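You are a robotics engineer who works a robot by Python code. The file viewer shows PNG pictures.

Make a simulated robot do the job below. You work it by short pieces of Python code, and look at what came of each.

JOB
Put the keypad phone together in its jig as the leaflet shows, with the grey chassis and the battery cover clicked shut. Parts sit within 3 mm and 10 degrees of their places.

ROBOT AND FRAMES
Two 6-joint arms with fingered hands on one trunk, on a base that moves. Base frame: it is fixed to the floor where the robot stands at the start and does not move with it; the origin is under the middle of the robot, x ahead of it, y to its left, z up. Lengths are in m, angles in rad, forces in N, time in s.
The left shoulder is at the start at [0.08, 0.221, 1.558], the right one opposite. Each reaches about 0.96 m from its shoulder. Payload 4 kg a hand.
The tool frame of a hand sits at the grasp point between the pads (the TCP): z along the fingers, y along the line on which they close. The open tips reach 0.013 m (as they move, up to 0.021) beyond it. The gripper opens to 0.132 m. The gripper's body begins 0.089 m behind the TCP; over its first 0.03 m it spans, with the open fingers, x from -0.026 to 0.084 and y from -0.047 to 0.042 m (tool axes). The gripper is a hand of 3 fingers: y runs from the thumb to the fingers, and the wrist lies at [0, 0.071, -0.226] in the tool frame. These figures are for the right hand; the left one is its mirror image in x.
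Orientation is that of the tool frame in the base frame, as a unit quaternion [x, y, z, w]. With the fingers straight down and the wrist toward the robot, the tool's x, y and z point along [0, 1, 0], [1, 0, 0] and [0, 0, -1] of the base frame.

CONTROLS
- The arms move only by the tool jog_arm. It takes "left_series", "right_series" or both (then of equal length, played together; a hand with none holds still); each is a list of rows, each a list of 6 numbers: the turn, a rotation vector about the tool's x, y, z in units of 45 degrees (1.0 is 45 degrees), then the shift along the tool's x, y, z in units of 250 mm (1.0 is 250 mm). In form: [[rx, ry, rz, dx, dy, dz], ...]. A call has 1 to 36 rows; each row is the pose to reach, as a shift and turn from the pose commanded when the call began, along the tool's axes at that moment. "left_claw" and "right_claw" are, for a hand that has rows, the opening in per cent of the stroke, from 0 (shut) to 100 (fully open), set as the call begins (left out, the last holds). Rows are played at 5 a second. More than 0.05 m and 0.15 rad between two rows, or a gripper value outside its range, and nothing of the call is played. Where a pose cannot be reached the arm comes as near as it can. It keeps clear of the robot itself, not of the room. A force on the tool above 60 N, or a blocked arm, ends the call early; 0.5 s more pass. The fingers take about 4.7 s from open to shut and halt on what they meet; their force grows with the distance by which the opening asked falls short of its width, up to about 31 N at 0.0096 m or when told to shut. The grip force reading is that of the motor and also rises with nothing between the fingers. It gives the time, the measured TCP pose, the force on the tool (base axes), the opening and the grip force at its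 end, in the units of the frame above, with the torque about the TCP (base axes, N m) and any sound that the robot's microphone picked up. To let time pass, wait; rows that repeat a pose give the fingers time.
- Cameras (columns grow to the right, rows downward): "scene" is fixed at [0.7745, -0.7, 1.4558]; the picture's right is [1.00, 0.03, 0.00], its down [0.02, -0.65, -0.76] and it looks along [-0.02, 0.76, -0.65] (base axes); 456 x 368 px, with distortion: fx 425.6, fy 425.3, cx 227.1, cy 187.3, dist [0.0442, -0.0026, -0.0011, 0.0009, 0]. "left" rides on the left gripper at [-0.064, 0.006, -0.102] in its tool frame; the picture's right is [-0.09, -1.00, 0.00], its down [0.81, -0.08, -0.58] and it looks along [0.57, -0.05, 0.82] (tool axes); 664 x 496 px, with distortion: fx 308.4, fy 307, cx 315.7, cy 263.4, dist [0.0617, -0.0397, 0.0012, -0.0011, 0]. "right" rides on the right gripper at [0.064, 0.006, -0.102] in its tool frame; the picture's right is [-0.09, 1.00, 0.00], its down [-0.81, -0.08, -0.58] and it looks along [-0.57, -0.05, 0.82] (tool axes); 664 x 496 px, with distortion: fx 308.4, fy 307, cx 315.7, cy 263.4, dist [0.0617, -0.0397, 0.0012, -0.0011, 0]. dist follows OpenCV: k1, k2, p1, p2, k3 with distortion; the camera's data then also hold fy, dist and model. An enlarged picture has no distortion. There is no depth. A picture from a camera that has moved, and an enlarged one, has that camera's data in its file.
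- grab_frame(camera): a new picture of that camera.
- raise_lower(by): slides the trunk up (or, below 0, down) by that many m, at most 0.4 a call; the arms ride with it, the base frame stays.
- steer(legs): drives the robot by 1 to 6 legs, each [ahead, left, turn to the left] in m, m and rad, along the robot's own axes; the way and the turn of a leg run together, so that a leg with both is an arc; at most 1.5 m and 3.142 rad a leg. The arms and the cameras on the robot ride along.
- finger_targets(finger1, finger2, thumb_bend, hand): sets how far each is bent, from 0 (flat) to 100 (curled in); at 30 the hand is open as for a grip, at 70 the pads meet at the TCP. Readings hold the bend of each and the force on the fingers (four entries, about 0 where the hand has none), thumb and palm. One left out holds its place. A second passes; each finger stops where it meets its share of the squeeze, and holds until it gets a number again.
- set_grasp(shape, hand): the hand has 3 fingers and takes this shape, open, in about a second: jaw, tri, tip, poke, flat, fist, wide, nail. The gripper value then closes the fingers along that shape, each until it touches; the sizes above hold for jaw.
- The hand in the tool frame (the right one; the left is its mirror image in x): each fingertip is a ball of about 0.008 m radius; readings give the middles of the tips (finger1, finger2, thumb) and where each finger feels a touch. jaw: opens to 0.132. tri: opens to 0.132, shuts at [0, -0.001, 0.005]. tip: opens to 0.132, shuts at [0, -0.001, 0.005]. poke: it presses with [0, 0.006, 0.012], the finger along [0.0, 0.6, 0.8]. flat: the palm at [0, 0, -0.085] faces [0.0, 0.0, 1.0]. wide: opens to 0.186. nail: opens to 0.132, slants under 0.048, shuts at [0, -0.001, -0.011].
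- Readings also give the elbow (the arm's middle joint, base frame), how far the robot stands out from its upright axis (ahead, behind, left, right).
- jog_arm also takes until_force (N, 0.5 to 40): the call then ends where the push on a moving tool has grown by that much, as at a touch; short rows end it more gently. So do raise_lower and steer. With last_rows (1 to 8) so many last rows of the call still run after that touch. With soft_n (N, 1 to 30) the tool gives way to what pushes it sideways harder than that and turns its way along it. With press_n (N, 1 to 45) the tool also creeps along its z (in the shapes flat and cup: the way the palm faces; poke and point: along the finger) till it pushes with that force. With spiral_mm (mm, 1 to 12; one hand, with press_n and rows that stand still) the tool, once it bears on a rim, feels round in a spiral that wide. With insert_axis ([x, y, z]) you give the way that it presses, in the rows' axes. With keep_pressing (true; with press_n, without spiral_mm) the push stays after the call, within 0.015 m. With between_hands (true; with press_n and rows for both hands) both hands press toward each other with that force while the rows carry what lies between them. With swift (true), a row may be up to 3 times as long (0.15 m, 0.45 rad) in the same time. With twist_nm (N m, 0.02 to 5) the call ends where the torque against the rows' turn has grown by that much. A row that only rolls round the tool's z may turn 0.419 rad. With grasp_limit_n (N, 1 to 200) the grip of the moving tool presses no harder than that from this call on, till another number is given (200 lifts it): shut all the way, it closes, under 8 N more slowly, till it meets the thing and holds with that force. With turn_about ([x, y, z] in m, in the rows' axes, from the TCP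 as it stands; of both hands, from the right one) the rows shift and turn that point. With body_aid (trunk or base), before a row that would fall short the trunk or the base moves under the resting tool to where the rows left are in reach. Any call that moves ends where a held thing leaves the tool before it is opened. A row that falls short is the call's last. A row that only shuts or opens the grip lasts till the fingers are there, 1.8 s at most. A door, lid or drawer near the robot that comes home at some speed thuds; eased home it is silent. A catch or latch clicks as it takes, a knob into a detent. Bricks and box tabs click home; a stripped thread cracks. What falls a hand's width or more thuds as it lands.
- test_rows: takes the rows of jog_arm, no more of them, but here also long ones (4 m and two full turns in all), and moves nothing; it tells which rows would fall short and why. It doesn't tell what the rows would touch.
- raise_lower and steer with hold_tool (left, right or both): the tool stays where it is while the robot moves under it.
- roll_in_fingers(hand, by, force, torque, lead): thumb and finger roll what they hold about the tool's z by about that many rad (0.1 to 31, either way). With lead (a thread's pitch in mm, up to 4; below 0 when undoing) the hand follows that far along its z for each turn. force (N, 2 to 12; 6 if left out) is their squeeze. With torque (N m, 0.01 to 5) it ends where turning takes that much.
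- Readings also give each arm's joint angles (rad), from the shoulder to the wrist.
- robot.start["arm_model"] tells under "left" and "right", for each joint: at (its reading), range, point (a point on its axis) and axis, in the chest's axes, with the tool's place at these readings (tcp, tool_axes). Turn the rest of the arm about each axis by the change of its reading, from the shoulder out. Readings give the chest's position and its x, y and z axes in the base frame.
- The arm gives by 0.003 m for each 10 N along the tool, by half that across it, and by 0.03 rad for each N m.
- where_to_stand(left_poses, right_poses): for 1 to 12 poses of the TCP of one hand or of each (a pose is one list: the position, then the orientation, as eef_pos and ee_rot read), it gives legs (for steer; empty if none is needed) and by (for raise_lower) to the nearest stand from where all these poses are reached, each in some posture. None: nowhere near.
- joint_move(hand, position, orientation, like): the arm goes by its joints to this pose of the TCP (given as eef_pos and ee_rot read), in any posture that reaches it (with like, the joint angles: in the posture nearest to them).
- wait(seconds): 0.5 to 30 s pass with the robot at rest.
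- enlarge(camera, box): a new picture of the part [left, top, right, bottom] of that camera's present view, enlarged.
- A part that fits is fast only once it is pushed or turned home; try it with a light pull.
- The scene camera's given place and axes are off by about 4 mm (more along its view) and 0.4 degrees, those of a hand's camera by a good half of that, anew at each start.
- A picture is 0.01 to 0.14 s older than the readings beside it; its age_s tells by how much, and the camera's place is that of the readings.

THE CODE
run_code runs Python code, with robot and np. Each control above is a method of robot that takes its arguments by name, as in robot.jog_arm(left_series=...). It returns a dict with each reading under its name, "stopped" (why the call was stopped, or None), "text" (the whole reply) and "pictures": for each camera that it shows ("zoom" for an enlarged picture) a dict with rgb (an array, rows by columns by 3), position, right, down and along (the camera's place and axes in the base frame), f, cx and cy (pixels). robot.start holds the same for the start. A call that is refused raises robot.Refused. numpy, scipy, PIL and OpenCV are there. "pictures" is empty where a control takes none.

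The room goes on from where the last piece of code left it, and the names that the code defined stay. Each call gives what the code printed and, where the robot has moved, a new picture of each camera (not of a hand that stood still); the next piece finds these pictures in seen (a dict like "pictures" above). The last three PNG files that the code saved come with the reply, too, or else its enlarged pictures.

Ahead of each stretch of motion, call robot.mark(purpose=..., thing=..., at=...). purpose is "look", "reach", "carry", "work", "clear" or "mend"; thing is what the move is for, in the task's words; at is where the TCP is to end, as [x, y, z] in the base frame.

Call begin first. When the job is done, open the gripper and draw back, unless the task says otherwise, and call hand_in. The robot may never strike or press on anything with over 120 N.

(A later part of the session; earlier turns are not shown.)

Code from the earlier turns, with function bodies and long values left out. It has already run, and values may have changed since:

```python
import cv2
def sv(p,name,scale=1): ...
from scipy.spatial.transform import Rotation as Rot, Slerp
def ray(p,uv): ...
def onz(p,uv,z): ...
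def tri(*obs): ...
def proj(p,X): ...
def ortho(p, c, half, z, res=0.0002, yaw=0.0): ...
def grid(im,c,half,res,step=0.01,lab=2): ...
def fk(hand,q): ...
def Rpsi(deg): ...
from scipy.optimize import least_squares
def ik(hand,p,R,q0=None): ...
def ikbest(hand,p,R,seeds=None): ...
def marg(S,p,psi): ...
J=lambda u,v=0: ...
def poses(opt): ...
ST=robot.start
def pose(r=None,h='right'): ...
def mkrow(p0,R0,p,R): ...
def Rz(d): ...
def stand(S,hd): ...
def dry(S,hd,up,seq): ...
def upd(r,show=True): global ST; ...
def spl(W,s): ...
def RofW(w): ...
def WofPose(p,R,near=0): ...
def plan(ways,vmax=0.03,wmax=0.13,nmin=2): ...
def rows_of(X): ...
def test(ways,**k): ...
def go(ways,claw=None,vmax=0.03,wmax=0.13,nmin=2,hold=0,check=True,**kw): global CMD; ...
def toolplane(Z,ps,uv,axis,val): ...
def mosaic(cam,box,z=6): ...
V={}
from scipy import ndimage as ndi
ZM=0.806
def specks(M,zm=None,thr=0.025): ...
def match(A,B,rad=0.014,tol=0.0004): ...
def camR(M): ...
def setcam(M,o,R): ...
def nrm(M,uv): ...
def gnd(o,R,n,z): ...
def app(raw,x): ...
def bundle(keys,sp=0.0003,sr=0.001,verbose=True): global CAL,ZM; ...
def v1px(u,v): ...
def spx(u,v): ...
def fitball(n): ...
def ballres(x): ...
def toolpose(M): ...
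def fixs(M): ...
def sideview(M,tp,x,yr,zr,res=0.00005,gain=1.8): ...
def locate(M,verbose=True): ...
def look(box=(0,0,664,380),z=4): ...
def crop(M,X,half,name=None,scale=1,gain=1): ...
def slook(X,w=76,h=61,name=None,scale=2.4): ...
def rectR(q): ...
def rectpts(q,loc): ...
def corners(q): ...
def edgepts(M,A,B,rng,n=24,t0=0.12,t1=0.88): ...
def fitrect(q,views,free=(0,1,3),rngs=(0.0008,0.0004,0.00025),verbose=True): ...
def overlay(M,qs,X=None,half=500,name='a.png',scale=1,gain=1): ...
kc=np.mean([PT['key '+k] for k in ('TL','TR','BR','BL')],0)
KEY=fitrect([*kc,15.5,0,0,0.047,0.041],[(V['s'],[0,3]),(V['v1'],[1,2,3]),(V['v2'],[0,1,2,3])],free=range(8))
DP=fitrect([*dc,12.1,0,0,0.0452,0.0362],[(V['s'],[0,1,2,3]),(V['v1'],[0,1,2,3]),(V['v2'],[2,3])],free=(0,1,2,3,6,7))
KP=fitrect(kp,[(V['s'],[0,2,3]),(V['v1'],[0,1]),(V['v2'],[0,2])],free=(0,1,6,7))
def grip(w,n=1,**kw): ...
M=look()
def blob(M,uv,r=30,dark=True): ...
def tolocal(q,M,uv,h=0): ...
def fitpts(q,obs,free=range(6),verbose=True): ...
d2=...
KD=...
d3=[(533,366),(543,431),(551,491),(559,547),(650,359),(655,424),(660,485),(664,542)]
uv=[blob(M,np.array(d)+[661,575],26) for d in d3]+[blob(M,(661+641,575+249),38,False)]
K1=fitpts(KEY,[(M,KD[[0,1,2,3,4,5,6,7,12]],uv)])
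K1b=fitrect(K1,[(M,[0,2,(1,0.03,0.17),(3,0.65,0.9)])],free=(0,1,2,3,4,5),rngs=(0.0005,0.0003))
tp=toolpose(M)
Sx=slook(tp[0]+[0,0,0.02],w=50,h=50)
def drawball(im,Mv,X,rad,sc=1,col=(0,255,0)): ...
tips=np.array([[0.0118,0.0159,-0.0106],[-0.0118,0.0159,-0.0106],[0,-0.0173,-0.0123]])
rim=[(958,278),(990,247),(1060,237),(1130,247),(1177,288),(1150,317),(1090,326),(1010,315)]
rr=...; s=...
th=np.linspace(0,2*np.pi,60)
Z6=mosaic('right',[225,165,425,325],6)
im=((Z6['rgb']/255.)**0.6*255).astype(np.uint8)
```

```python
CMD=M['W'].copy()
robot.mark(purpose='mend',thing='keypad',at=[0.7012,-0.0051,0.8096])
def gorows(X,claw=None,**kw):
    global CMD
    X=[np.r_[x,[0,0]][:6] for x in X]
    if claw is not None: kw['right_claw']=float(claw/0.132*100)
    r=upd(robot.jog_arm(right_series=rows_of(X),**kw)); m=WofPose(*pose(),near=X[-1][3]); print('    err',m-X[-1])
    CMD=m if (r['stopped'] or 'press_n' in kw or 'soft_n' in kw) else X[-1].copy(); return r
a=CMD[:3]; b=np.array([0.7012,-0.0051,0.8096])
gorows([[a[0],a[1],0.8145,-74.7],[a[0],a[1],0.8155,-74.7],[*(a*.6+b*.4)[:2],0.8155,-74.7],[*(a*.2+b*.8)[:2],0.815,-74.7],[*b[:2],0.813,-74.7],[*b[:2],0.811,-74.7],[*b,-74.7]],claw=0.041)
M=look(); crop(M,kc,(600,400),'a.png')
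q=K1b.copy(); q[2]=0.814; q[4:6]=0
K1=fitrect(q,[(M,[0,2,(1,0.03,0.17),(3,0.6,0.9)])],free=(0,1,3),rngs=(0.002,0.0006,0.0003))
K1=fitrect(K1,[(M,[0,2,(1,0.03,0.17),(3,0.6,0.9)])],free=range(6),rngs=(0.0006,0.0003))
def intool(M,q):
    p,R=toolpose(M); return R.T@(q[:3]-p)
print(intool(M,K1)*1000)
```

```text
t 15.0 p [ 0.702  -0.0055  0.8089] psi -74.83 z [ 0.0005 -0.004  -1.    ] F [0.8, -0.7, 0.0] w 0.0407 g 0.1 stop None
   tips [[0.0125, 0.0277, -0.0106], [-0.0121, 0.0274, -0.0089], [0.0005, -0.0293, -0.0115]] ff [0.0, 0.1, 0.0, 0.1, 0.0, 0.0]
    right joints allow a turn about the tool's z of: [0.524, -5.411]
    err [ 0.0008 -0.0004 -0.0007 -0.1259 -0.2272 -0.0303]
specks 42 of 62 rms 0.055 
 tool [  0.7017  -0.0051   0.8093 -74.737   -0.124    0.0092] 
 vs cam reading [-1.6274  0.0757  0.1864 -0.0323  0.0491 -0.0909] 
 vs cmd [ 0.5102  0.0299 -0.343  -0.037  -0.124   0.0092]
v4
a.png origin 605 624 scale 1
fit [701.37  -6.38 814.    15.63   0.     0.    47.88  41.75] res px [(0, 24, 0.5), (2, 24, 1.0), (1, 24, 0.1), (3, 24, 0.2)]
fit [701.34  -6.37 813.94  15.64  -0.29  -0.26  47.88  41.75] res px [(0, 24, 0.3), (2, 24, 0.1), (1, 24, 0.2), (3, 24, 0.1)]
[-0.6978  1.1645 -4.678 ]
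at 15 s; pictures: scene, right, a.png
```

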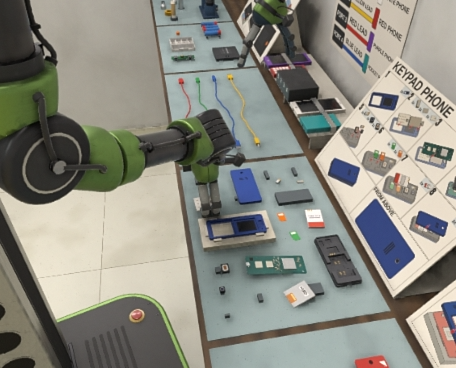

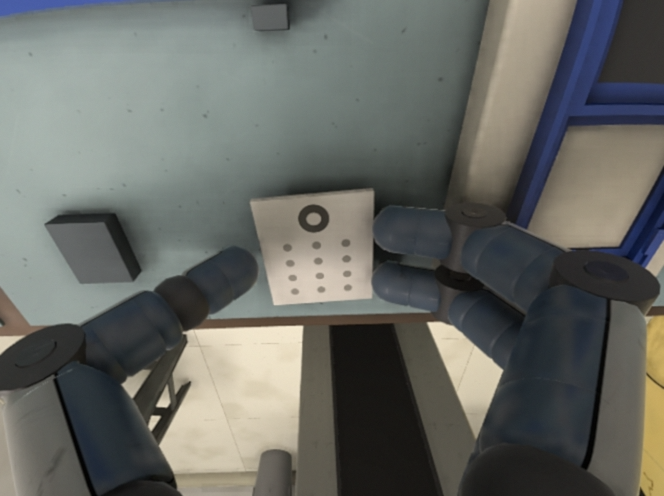

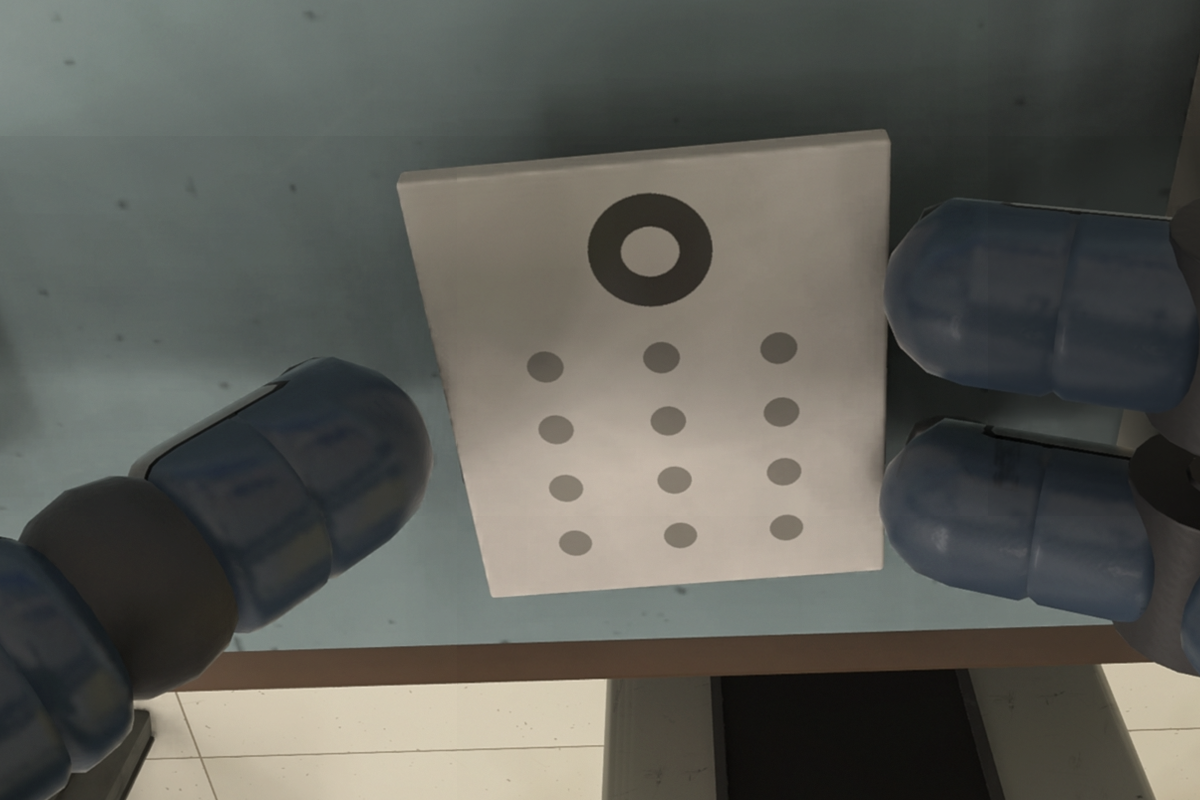

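```python
CMD=M['W'].copy()
r=grip(0.027,grasp_limit_n=5)
M=look(); crop(M,kc,(600,400),'a.png')
KE=[0,2,(1,0.03,0.15),(3,0.65,0.92)]
K2=fitrect(K1,[(M,KE)],free=(0,1,3),rngs=(0.002,0.0006,0.0003))
K2=fitrect(K2,[(M,KE)],free=range(6),rngs=(0.0006,0.0003)); print(intool(M,K2)*1000)
```

```text
t 15.9 p [ 0.702  -0.0053  0.8093] psi -74.71 z [ 0.0005 -0.004  -1.    ] F [0.1, -1.0, 1.3] w 0.0321 g 4.9 stop None
   tips [[0.0113, 0.0245, -0.0109], [-0.0117, 0.0239, -0.0111], [-0.0008, -0.0237, -0.0127]] ff [1.4, 1.7, 0.1, 0.1, 3.6, 0.0]
    right_mean force: [0.11, -0.09, 0.66] | right_touch: [[0.0127, 0.0194, -0.0033], [-0.0098, 0.0186, -0.0029], [-0.0005, -0.0229, -0.0032]] | right joints allow a turn about the tool's z of: [0.524, -5.411]
specks 41 of 61 rms 0.061 
 tool [  0.7016  -0.0048   0.8097 -74.7188  -0.0997   0.0045] 
 vs cam reading [-1.6192  0.1889  0.1141 -0.0309  0.0291 -0.1101] 
 vs cmd [-0.0844  0.2776  0.4161  0.0182  0.0242 -0.0047]
v5
a.png origin 608 621 scale 1
fit [701.47  -6.67 813.94  14.95  -0.29  -0.26  47.88  41.75] res px [(0, 24, 0.5), (2, 24, 0.5), (1, 3, 0.5)]
fit [757.58  25.07 909.33  14.53 -48.01  -0.05  47.88  41.75] res px [(2, 15, 1.4), (1, 24, 0.2)]
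[ 61.8513 -13.8852 -99.6786]
at 16 s; pictures: scene, right, a.png
```

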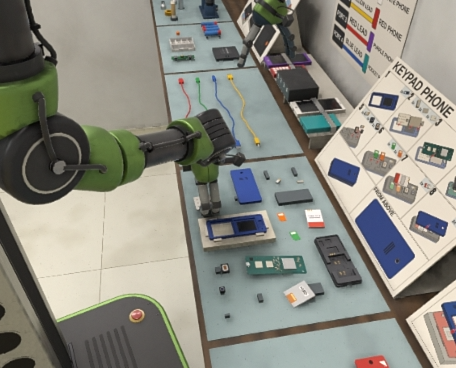

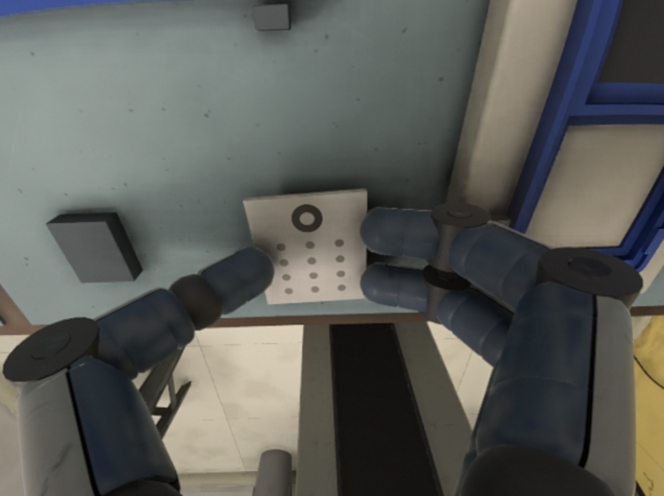

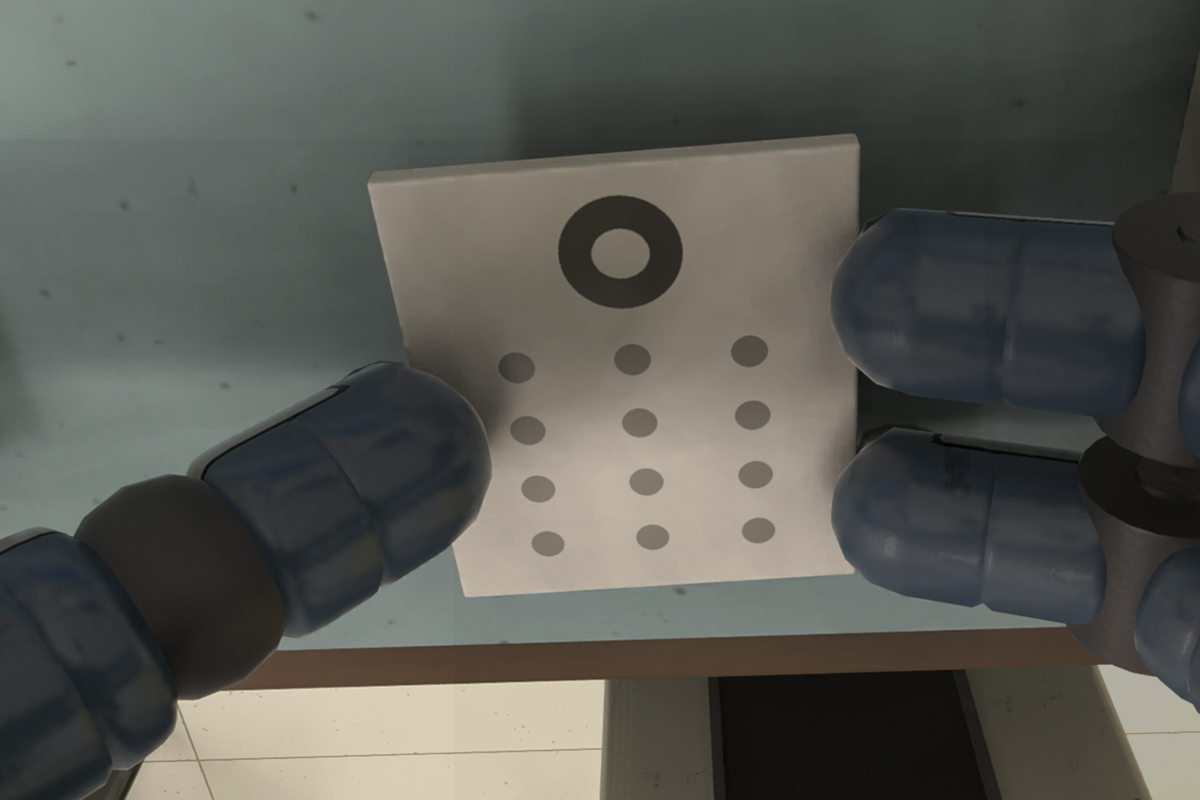

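```python
def fitkey(M,q,ring=None,edges=None):
    q=q.copy()
    if ring is not None: q[:2]+=(onz(M,ring,q[2])-rectpts(q,KD[12])[0])[:2]
    s=M['f']/1233.6
    uv=[blob(M,proj(M,rectpts(q,d)[0]),int(26*s)) for d in KD[:12]]+[blob(M,proj(M,rectpts(q,KD[12])[0]),int(38*s),False)]
    q=fitpts(q,[(M,KD,uv)]); return q
K2=fitkey(M,K1,(608+620,621+253)); print(intool(M,K2)*1000)
def grasp_rel(M,q):
    p,R=toolpose(M); return R.T@(q[:3]-p),R.T@rectR(q)
def predict(M,rel,q):
    p,R=toolpose(M); q=q.copy(); q[:3]=p+R@rel[0]; q[3:6]=Rot.from_matrix(R@rel[1]).as_euler('ZYX',degrees=True); return q
def target(M,q,xy,z,yaw):
    W=M['W'].copy(); dy=(yaw-q[3]+180)%360-180
    W[:3]=np.array([xy[0],xy[1],z])+Rz(dy)@(W[:3]-q[:3]); W[3]+=dy; return W
REL=grasp_rel(M,K2); CMD=M['W'].copy(); YAW=12.29
T=target(M,K2,KP,0.829,YAW); print(T)
robot.mark(purpose='carry',thing='keypad',at=[T[0],T[1],0.821])
up=lambda W,dz:np.r_[W[:2],W[2]+dz,W[3:]]
atz=lambda W,z:np.r_[W[:2],z,W[3:]]
go([atz(CMD,0.845),atz(T,0.845),T],vmax=0.009)
M=look(); K3=predict(M,REL,K2); overlay(M,[K3,KP],half=(650,500)); K3=fitkey(M,K3); print(intool(M,K3)*1000)
```

```text
fitpts [701.12  -3.53 814.94  15.02  -0.54  -0.56  47.88  41.75] rms px 1.72
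[-0.1503 -1.3456 -5.271 ]
[  0.7426  -0.0909   0.8237 -77.4483  -0.0997   0.0045]
t 19.6 p [ 0.7437 -0.092   0.8246] psi -77.48 z [ 0.0002 -0.002  -1.    ] F [0.6, 0.2, 0.0] w 0.0319 g 4.9 stop None
   tips [[0.0113, 0.0245, -0.0109], [-0.0117, 0.0239, -0.0111], [-0.0008, -0.0237, -0.0127]] ff [1.7, 1.5, 0.0, 0.0, 3.7, 0.0]
    right_touch: [[0.0124, 0.0181, -0.0027], [-0.0101, 0.019, -0.0032], [-0.0015, -0.0231, -0.0034]] | right joints allow a turn about the tool's z of: [0.873, -5.236]
    err [ 0.0011 -0.0011  0.0009 -0.0359 -0.0142 -0.017 ]
specks 41 of 71 rms 0.059 
 tool [  0.7426  -0.0908   0.8241 -77.3754  -0.1229   0.0216] 
 vs cam reading [ 0.3394  1.242   2.3374  0.0251 -0.0495 -0.0384] 
 vs cmd [-0.038   0.1013  0.3315  0.0728 -0.0232  0.0171]
v6
a.png origin 594 521 scale 1
fitpts [742.1  -89.23 829.18  12.36  -0.51  -0.62  47.88  41.75] rms px 2.02
[-0.15   -1.5994 -5.1159]
at 20 s; pictures: scene, right, a.png
```

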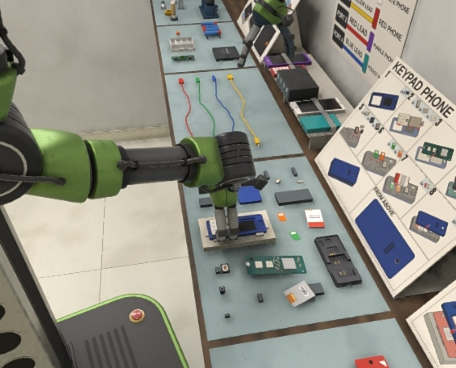

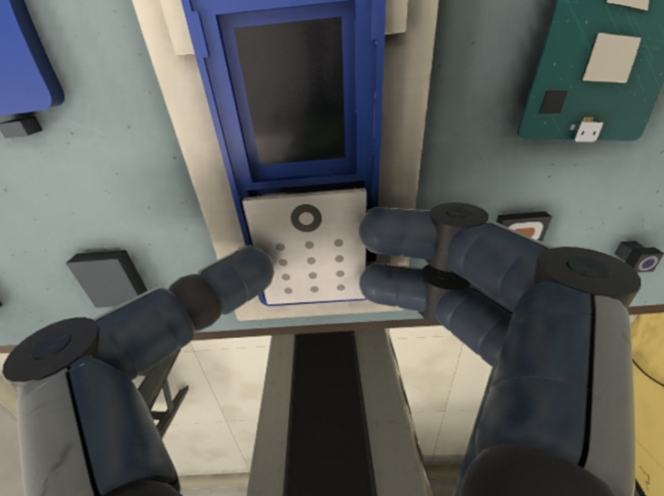

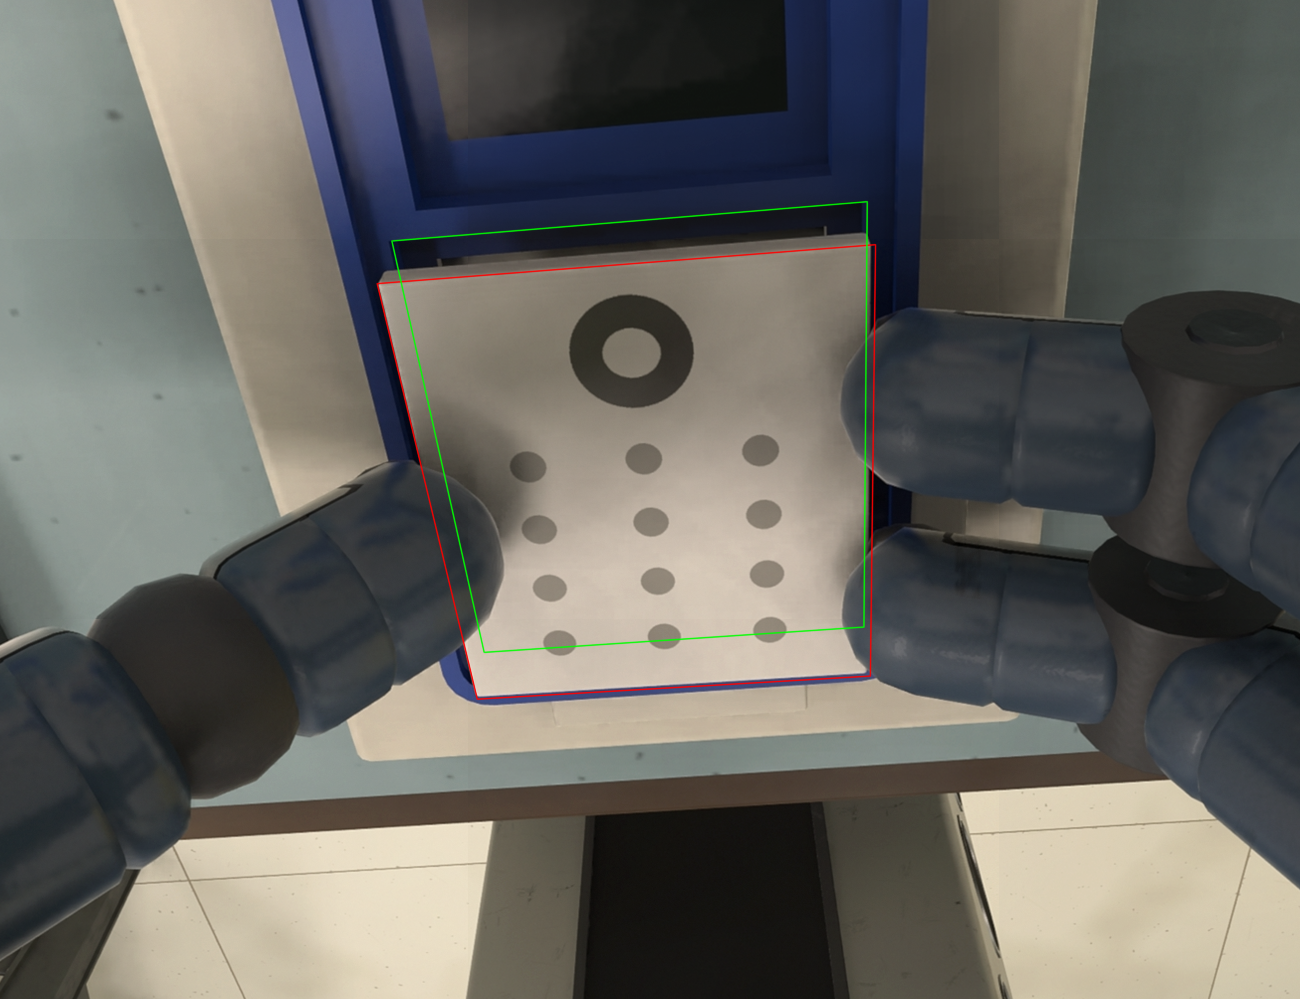

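```python
uv=[blob(M,proj(M,rectpts(K3,d)[0]),26) for d in KD[:12]]; K3d=fitpts(K3,[(M,KD[:12],uv)])
KE=[0,(2,.1,.9),(1,0.02,0.12),(3,0.68,0.95),(3,0.01,0.08),(1,0.47,0.55)]
K3e=fitrect(K3,[(M,KE)],free=range(6),rngs=(0.0006,0.0003))
Sx=slook(KP[:3],w=60,h=50)
K3f=fitrect(K3e,[(M,KE),(Sx,[(3,0.03,0.12),(2,0.3,0.9)])],free=range(6),rngs=(0.0006,0.0003))
fitrect(DP,[(M,[0,1,2,3])],free=(0,1,2,3)); print(DP*1000,KP*1000)
overlay(Sx,[K3f,KP],half=(170,140),name='a.png',scale=3.5)
```

```text
fitpts [742.37 -89.14 829.59  12.62  -0.77  -0.99  47.88  41.75] rms px 2.32
fit [741.8  -89.31 828.4   12.34  -0.24  -0.39  47.88  41.75] res px [(0, 24, 0.3), (2, 24, 0.1), (1, 24, 0.1), (3, 24, 0.1), (3, 24, 0.2), (1, 24, 0.2)]
fit [741.77 -89.32 828.37  12.33  -0.22  -0.29  47.88  41.75] res px [(0, 24, 0.3), (2, 24, 0.2), (1, 24, 0.1), (3, 24, 0.0), (3, 24, 0.3), (1, 24, 0.2), (3, 24, 0.1), (2, 24, 0.5)]
fit [790.74 -78.8  820.75  12.38   0.     0.    45.72  36.75] res px [(0, 24, 0.1), (1, 24, 0.1), (2, 24, 0.0), (3, 24, 0.1)]
[  790.7058   -78.8024   820.8632 12291.1654     0.         0.
    45.716     36.7467] [  742.2011   -89.579    820.8632 12291.1654     0.         0.
    48.5778    42.4719]
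a.png origin 10 0 scale 3.5
at 20 s; pictures: a.png
```

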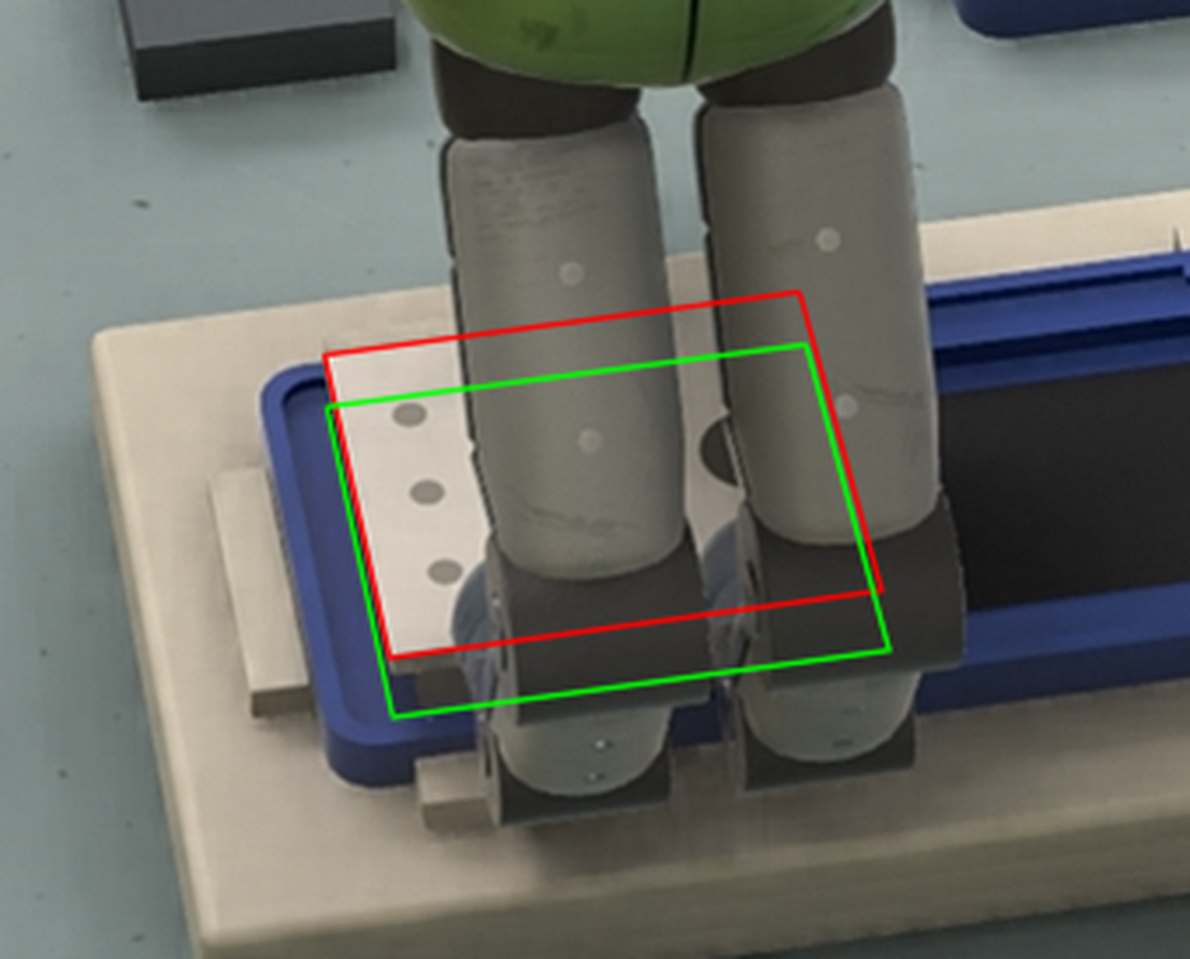

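```python
REL=grasp_rel(M,K3f); CMD=M['W'].copy(); YAW=12.33
T=target(M,K3f,KP,0.8248,YAW)
go([T],nmin=3)
M=look(); K4=fitrect(predict(M,REL,K3f),[(M,KE)],free=range(6),rngs=(0.0006,0.0003)); print(intool(M,K4)*1000)
def off(q,P_): 
    d=Rz(-YAW)@(q[:3]-P_[:3])*1000; print('offset u %.2f v %.2f z %.2f yaw %.2f'%(*d,(q[3]-P_[3]+90)%180-90)); return d
off(K4,KP); overlay(M,[K4,KP],half=(500,400));
```

```text
t 20.6 p [ 0.7438 -0.0919  0.8211] psi -77.48 z [ 0.0024 -0.0038 -1.    ] F [-0.7, -0.1, -0.1] w 0.0319 g 5.1 stop None
   tips [[0.0113, 0.0245, -0.0109], [-0.0117, 0.0239, -0.0111], [-0.0008, -0.0237, -0.0127]] ff [1.6, 1.6, 0.0, 0.0, 3.7, 0.0]
    right_touch: [[0.0134, 0.019, -0.0029], [-0.0098, 0.019, -0.0024], [-0.0006, -0.0225, -0.0028]] | right joints allow a turn about the tool's z of: [0.698, -5.236]
    err [ 0.0008 -0.0009  0.0006 -0.1072 -0.1174  0.0673]
specks 42 of 65 rms 0.055 
 tool [  0.7431  -0.091    0.8202 -77.3818  -0.1429   0.0661] 
 vs cam reading [-0.4412  0.783   0.0902 -0.0258 -0.086   0.0263] 
 vs cmd [ 0.0552  0.0716 -0.2502 -0.0049 -0.02    0.0445]
v7
fit [742.25 -89.5  824.54  12.34  -0.26  -0.43  47.88  41.75] res px [(0, 24, 0.2), (2, 24, 0.0), (1, 24, 0.1), (3, 24, 0.1), (3, 24, 0.1), (1, 24, 0.1)]
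[-0.4968 -1.5915 -4.3065]
offset u 0.06 v 0.07 z 3.68 yaw 0.05
a.png origin 742 619 scale 1
at 21 s; pictures: scene, right, a.png
```

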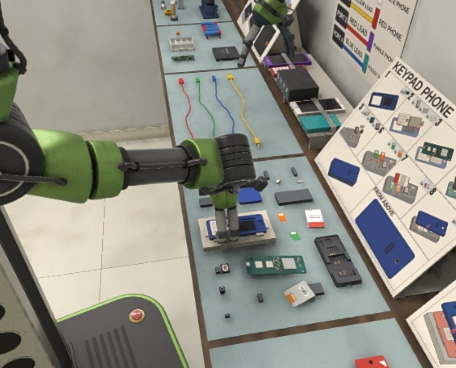

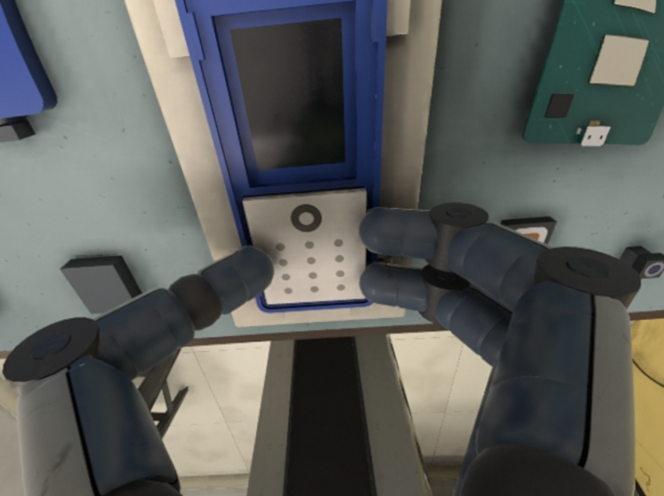

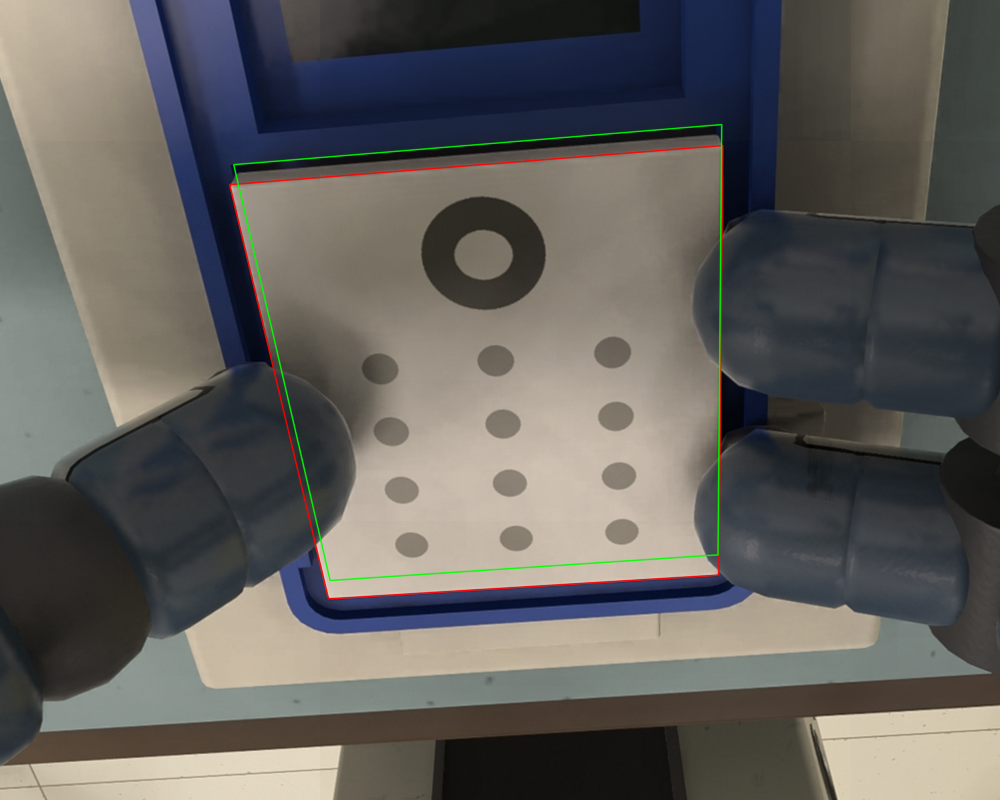

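```python
CMD=M['W'].copy()
robot.mark(purpose='clear',thing='keypad',at=list(CMD[:3]))
r=grip(0.038)
M=look(); q=K4.copy(); q[2]=0.8205; K5=fitrect(q,[(M,[0,2,(1,0.02,0.2),(3,0.02,0.25),(3,0.8,0.95)])],free=range(6),rngs=(0.001,0.0006,0.0003)); off(K5,KP); overlay(M,[KP],half=(500,400),gain=1.3);
```

```text
t 21.5 p [ 0.7438 -0.0918  0.8211] psi -77.48 z [ 0.0024 -0.0038 -1.    ] F [0.1, 0.0, 0.4] w 0.0373 g 0.1 stop None
   tips [[0.0124, 0.0277, -0.0104], [-0.0122, 0.027, -0.0108], [-0.0002, -0.0269, -0.013]] ff [0.0, 0.1, 0.0, 0.0, 0.8, 0.0]
    right_mean force: [0.07, 0.21, 0.48] | right_touch: [-, -, [0.005, -0.026, -0.0021]] | right joints allow a turn about the tool's z of: [0.698, -5.236]
specks 42 of 69 rms 0.070 
 tool [  0.7432  -0.0909   0.8202 -77.3639  -0.1496   0.057 ] 
 vs cam reading [-0.4476  0.7493  0.0109 -0.0244 -0.0913  0.0176] 
 vs cmd [ 0.0959  0.0455 -0.0791  0.0179 -0.0067 -0.009 ]
v8
fit [741.96 -89.17 820.    12.38  -0.34   0.09  47.88  41.75] res px [(0, 24, 0.3), (2, 24, 0.0), (1, 24, 0.0), (3, 24, 0.3), (3, 24, 0.0)]
offset u -0.15 v 0.45 z -0.86 yaw 0.09
a.png origin 743 600 scale 1
at 22 s; pictures: scene, right, a.png
```

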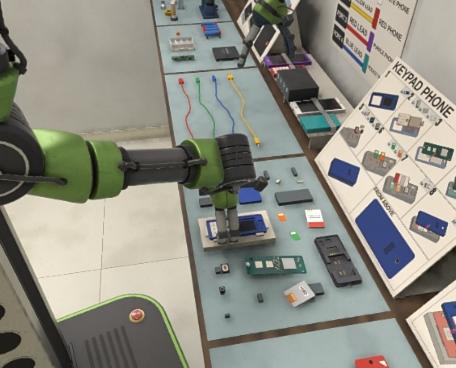

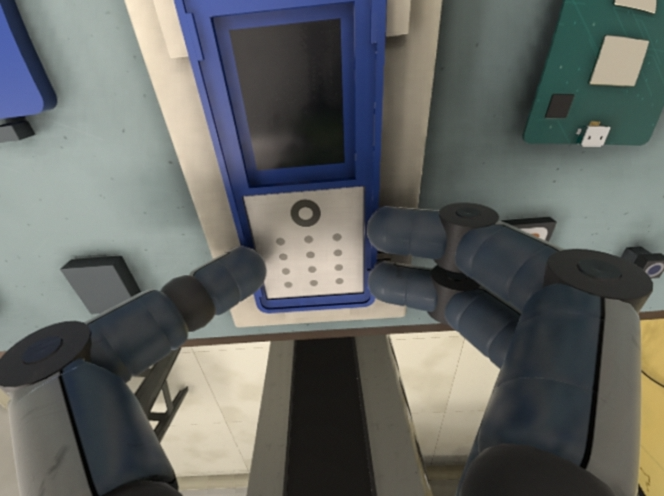

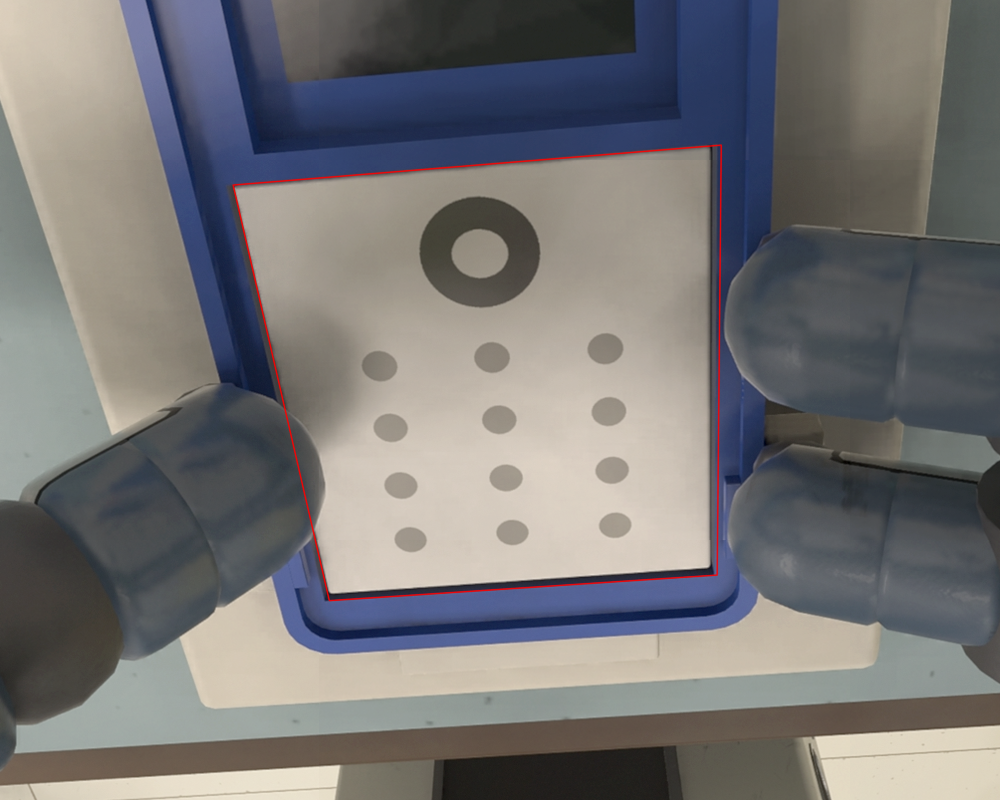

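```python
S=V['s']
dcs=np.array([(314,641),(459,835),(180,993),(41,793)])/2.2+[600,460]
loc=np.array([[.0225,.018],[.0225,-.018],[-.0225,-.018],[-.0225,.018]])
q=np.r_[onz(S,dcs.mean(0),0.81),33,-10,0,0.045,0.036]
D0=fitpts(q,[(S,loc,dcs)]); print(corners(D0))
D0=fitpts(q,[(S,loc,dcs)],free=(0,1,3,4,5)); print(corners(D0))
print('block',[onz(S,np.array(uv)/2.2+[600,460],ZM+0.008) for uv in [(359,691),(527,667),(581,792),(445,812)]],onz(S,np.array((577,824))/2.2+[600,460],ZM))
print(onz(S,np.array((181,1003))/2.2+[600,460],ZM))
overlay(S,[D0],half=(160,130),scale=3.5);
```

```text
fitpts [ 888.08 -230.35  800.25   27.47  -11.9     0.22   45.     36.  ] rms px 0.12
[[ 0.8993 -0.2042  0.805 ]
 [ 0.9159 -0.2362  0.8048]
 [ 0.8769 -0.2565  0.7955]
 [ 0.8602 -0.2245  0.7957]]
fitpts [ 886.39 -237.33  810.     27.74  -10.81   -0.91   45.     36.  ] rms px 0.77
[[ 0.8976 -0.2111  0.8139]
 [ 0.9143 -0.243   0.8145]
 [ 0.8752 -0.2636  0.8061]
 [ 0.8585 -0.2317  0.8055]]
block [array([ 0.9037, -0.2166,  0.8102]), array([ 0.9277, -0.2117,  0.8102]), array([ 0.9323, -0.2324,  0.8102]), array([ 0.9132, -0.2363,  0.8102])] [ 0.933  -0.232   0.8022]
[ 0.8758 -0.2625  0.8022]
a.png origin 552 699 scale 3.5
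at 22 s; pictures: a.png
```

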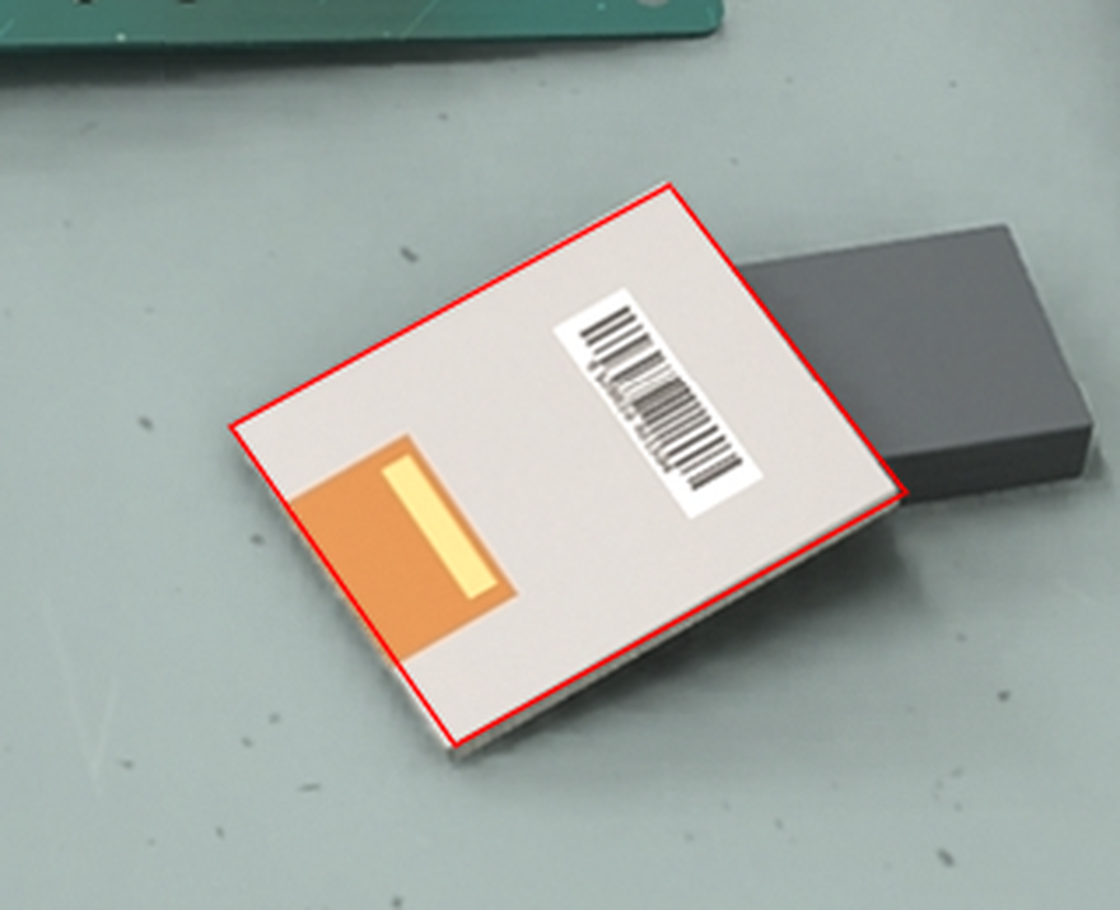

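```python
def graspW(q,rot,offs,near):
    # rot: angle of tool y relative to the part's u axis; offs: part's top centre in tool frame
    R=rectR(q)@Rpsi(rot); p=q[:3]-R@np.array(offs); W=WofPose(p,R,near)
    s=least_squares(lambda x:Rot.from_matrix(RofW(np.r_[0,0,0,x]).T@R).as_rotvec(),W[3:]); W[3:]=s.x; return W
D0=np.array([0.8865,-0.2369,0.8094,27.5,-11.9,0,0.045,0.036])
G=graspW(D0,-90,[0,-0.001,-0.0048],-60); print(G)
back=lambda W,d:np.r_[W[:3]-RofW(W)[:,2]*d,W[3:]]
CMD=M['W'].copy()
robot.mark(purpose='reach',thing='display',at=list(G[:3]))
go([atz(CMD,0.86),back(G,0.055),back(G,0.018)],claw=0.036,vmax=0.02)
M=look(); overlay(M,[D0],half=(600,450));
D1=fitrect(D0,[(M,[0,1,2,3]),(S,[0,3])],free=range(8),rngs=(0.001,0.0005,0.0003))
slook(KP[:3],name='b.png');
```

```text
[  0.8878  -0.2373   0.8047 -62.5     -0.      11.9   ]
t 24.8 p [ 0.8843 -0.2406  0.8216] psi -62.66 z [ 0.181   0.0972 -0.9787] F [-0.1, -0.5, -0.1] w 0.0359 g 0.1 stop None
   tips [[0.0121, 0.0264, -0.0107], [-0.0121, 0.0257, -0.0114], [0.0004, -0.0264, -0.0118]] ff [0.0, 0.1, 0.1, 0.1, 0.1, 0.0]
    right joints allow a turn about the tool's z of: [1.745, -4.014]
    err [-0.0002 -0.0016 -0.0007 -0.1816  0.1893 -0.0461]
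specks 95 of 137 rms 0.065 
 tool [  0.8836  -0.2384   0.8218 -62.7276   0.262   11.8533] 
 vs cam reading [-0.6904  0.9116  0.0756 -0.0664 -0.0549  0.077 ] 
 vs cmd [-0.9332  0.6004 -0.5211 -0.2276  0.262  -0.0467]
v9
a.png origin 658 470 scale 1
fit [ 886.06 -237.26  809.02   26.84  -13.17    0.01   45.64   36.3 ] res px [(0, 24, 0.0), (1, 24, 0.3), (2, 24, 0.2), (3, 24, 0.3), (0, 24, 0.4), (3, 24, 0.5)]
at 25 s; pictures: scene, right, a.png, b.png
```

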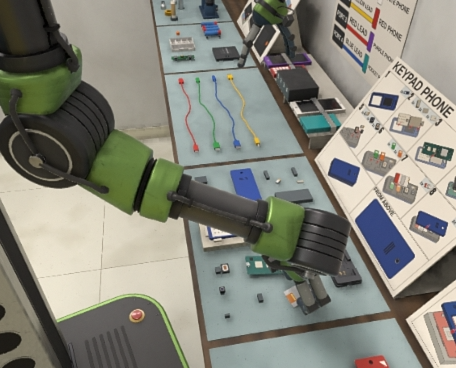

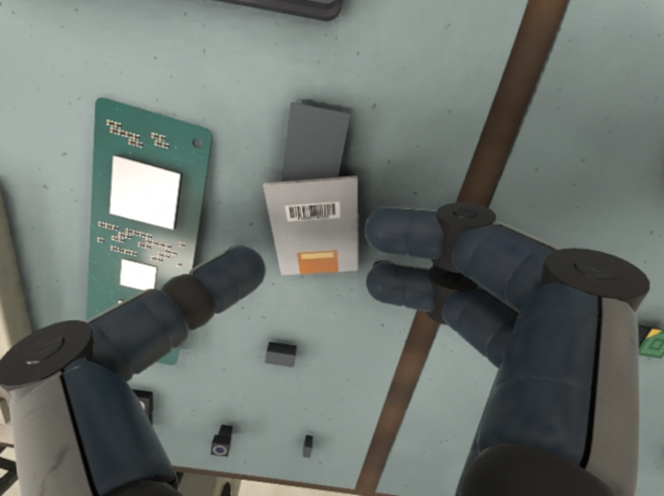

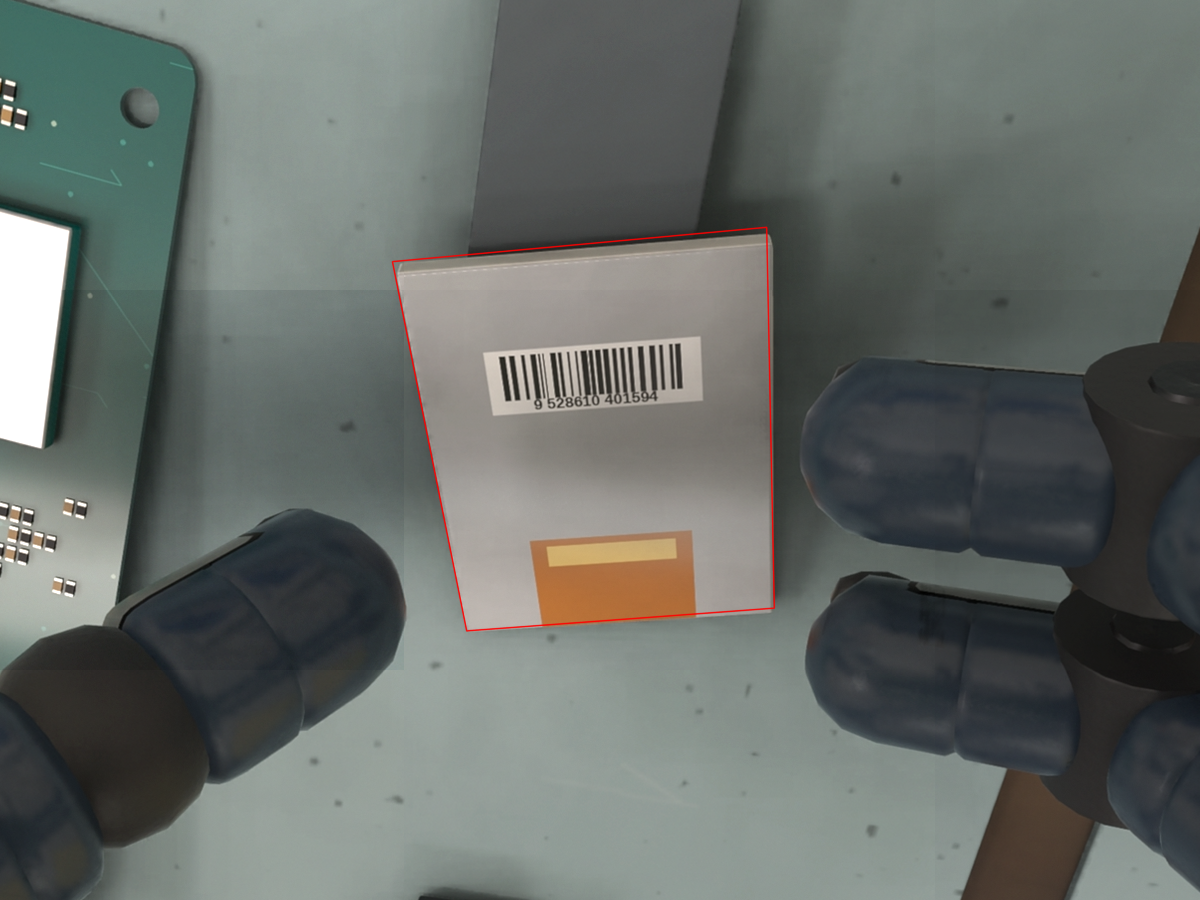

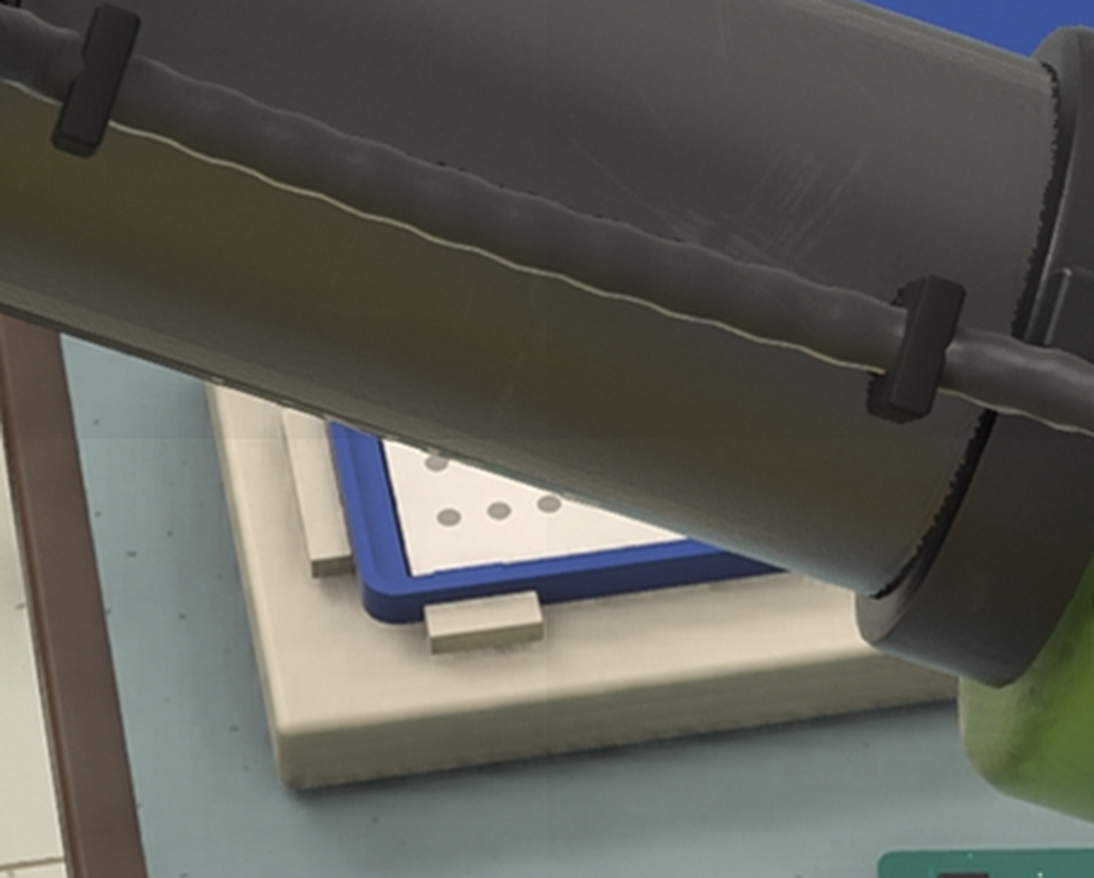

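```python
hp=[(484,352),(700,337),(703,400),(492,415),(530,541),(692,530),(695,617),(541,626)]
sp_=[(287,707),(375,826),(331,850),(243,733),(153,799),(219,899),(144,944),(76,842)]
X=np.array([tri((M,np.array(a)+[658,470]),(S,(np.array(b)+.5)/2.2-.5+[600,460]))[0] for a,b in zip(hp,sp_)]); print(X)
co=np.linalg.lstsq(np.c_[(X[:,:2]-D0[:2])@Rz(27.2)[:2,:2],np.ones(8)],X[:,2],rcond=None)[0]; print(np.degrees(np.arctan(co[:2])),co[2])
D1=fitpts(D0,[(M,loc,np.array([(396,273),(772,243),(774,612),(466,631)])+[658,470]),(S,loc,dcs-0.27)])
D1=fitrect(D1,[(M,[0,1,2,3]),(S,[0,3])],free=range(8),rngs=(0.0003,0.00025)); print(corners(D1))
overlay(M,[D1],half=(260,240),scale=2.2);
```

```text
[[ 0.8927 -0.222   0.8135]
 [ 0.9025 -0.2413  0.8137]
 [ 0.8964 -0.2444  0.8123]
 [ 0.8865 -0.225   0.8116]
 [ 0.8736 -0.2339  0.8082]
 [ 0.8814 -0.2498  0.808 ]
 [ 0.871  -0.2551  0.8051]
 [ 0.863  -0.2391  0.8051]]
[13.9148 -0.5943] 0.8105950647755881
fitpts [ 885.88 -237.46  810.     26.84  -14.62   -0.13   45.     36.  ] rms px 1.37
fit [ 885.86 -237.41  809.76   26.83  -14.33   -0.11   44.99   36.01] res px [(0, 24, 0.0), (1, 24, 0.0), (2, 24, 0.0), (3, 24, 0.0), (0, 24, 0.2), (3, 24, 0.2)]
[[ 0.8972 -0.2115  0.8153]
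 [ 0.9134 -0.2436  0.8154]
 [ 0.8745 -0.2633  0.8042]
 [ 0.8583 -0.2312  0.8042]]
a.png origin 1000 688 scale 2.2
at 25 s; pictures: a.png
```

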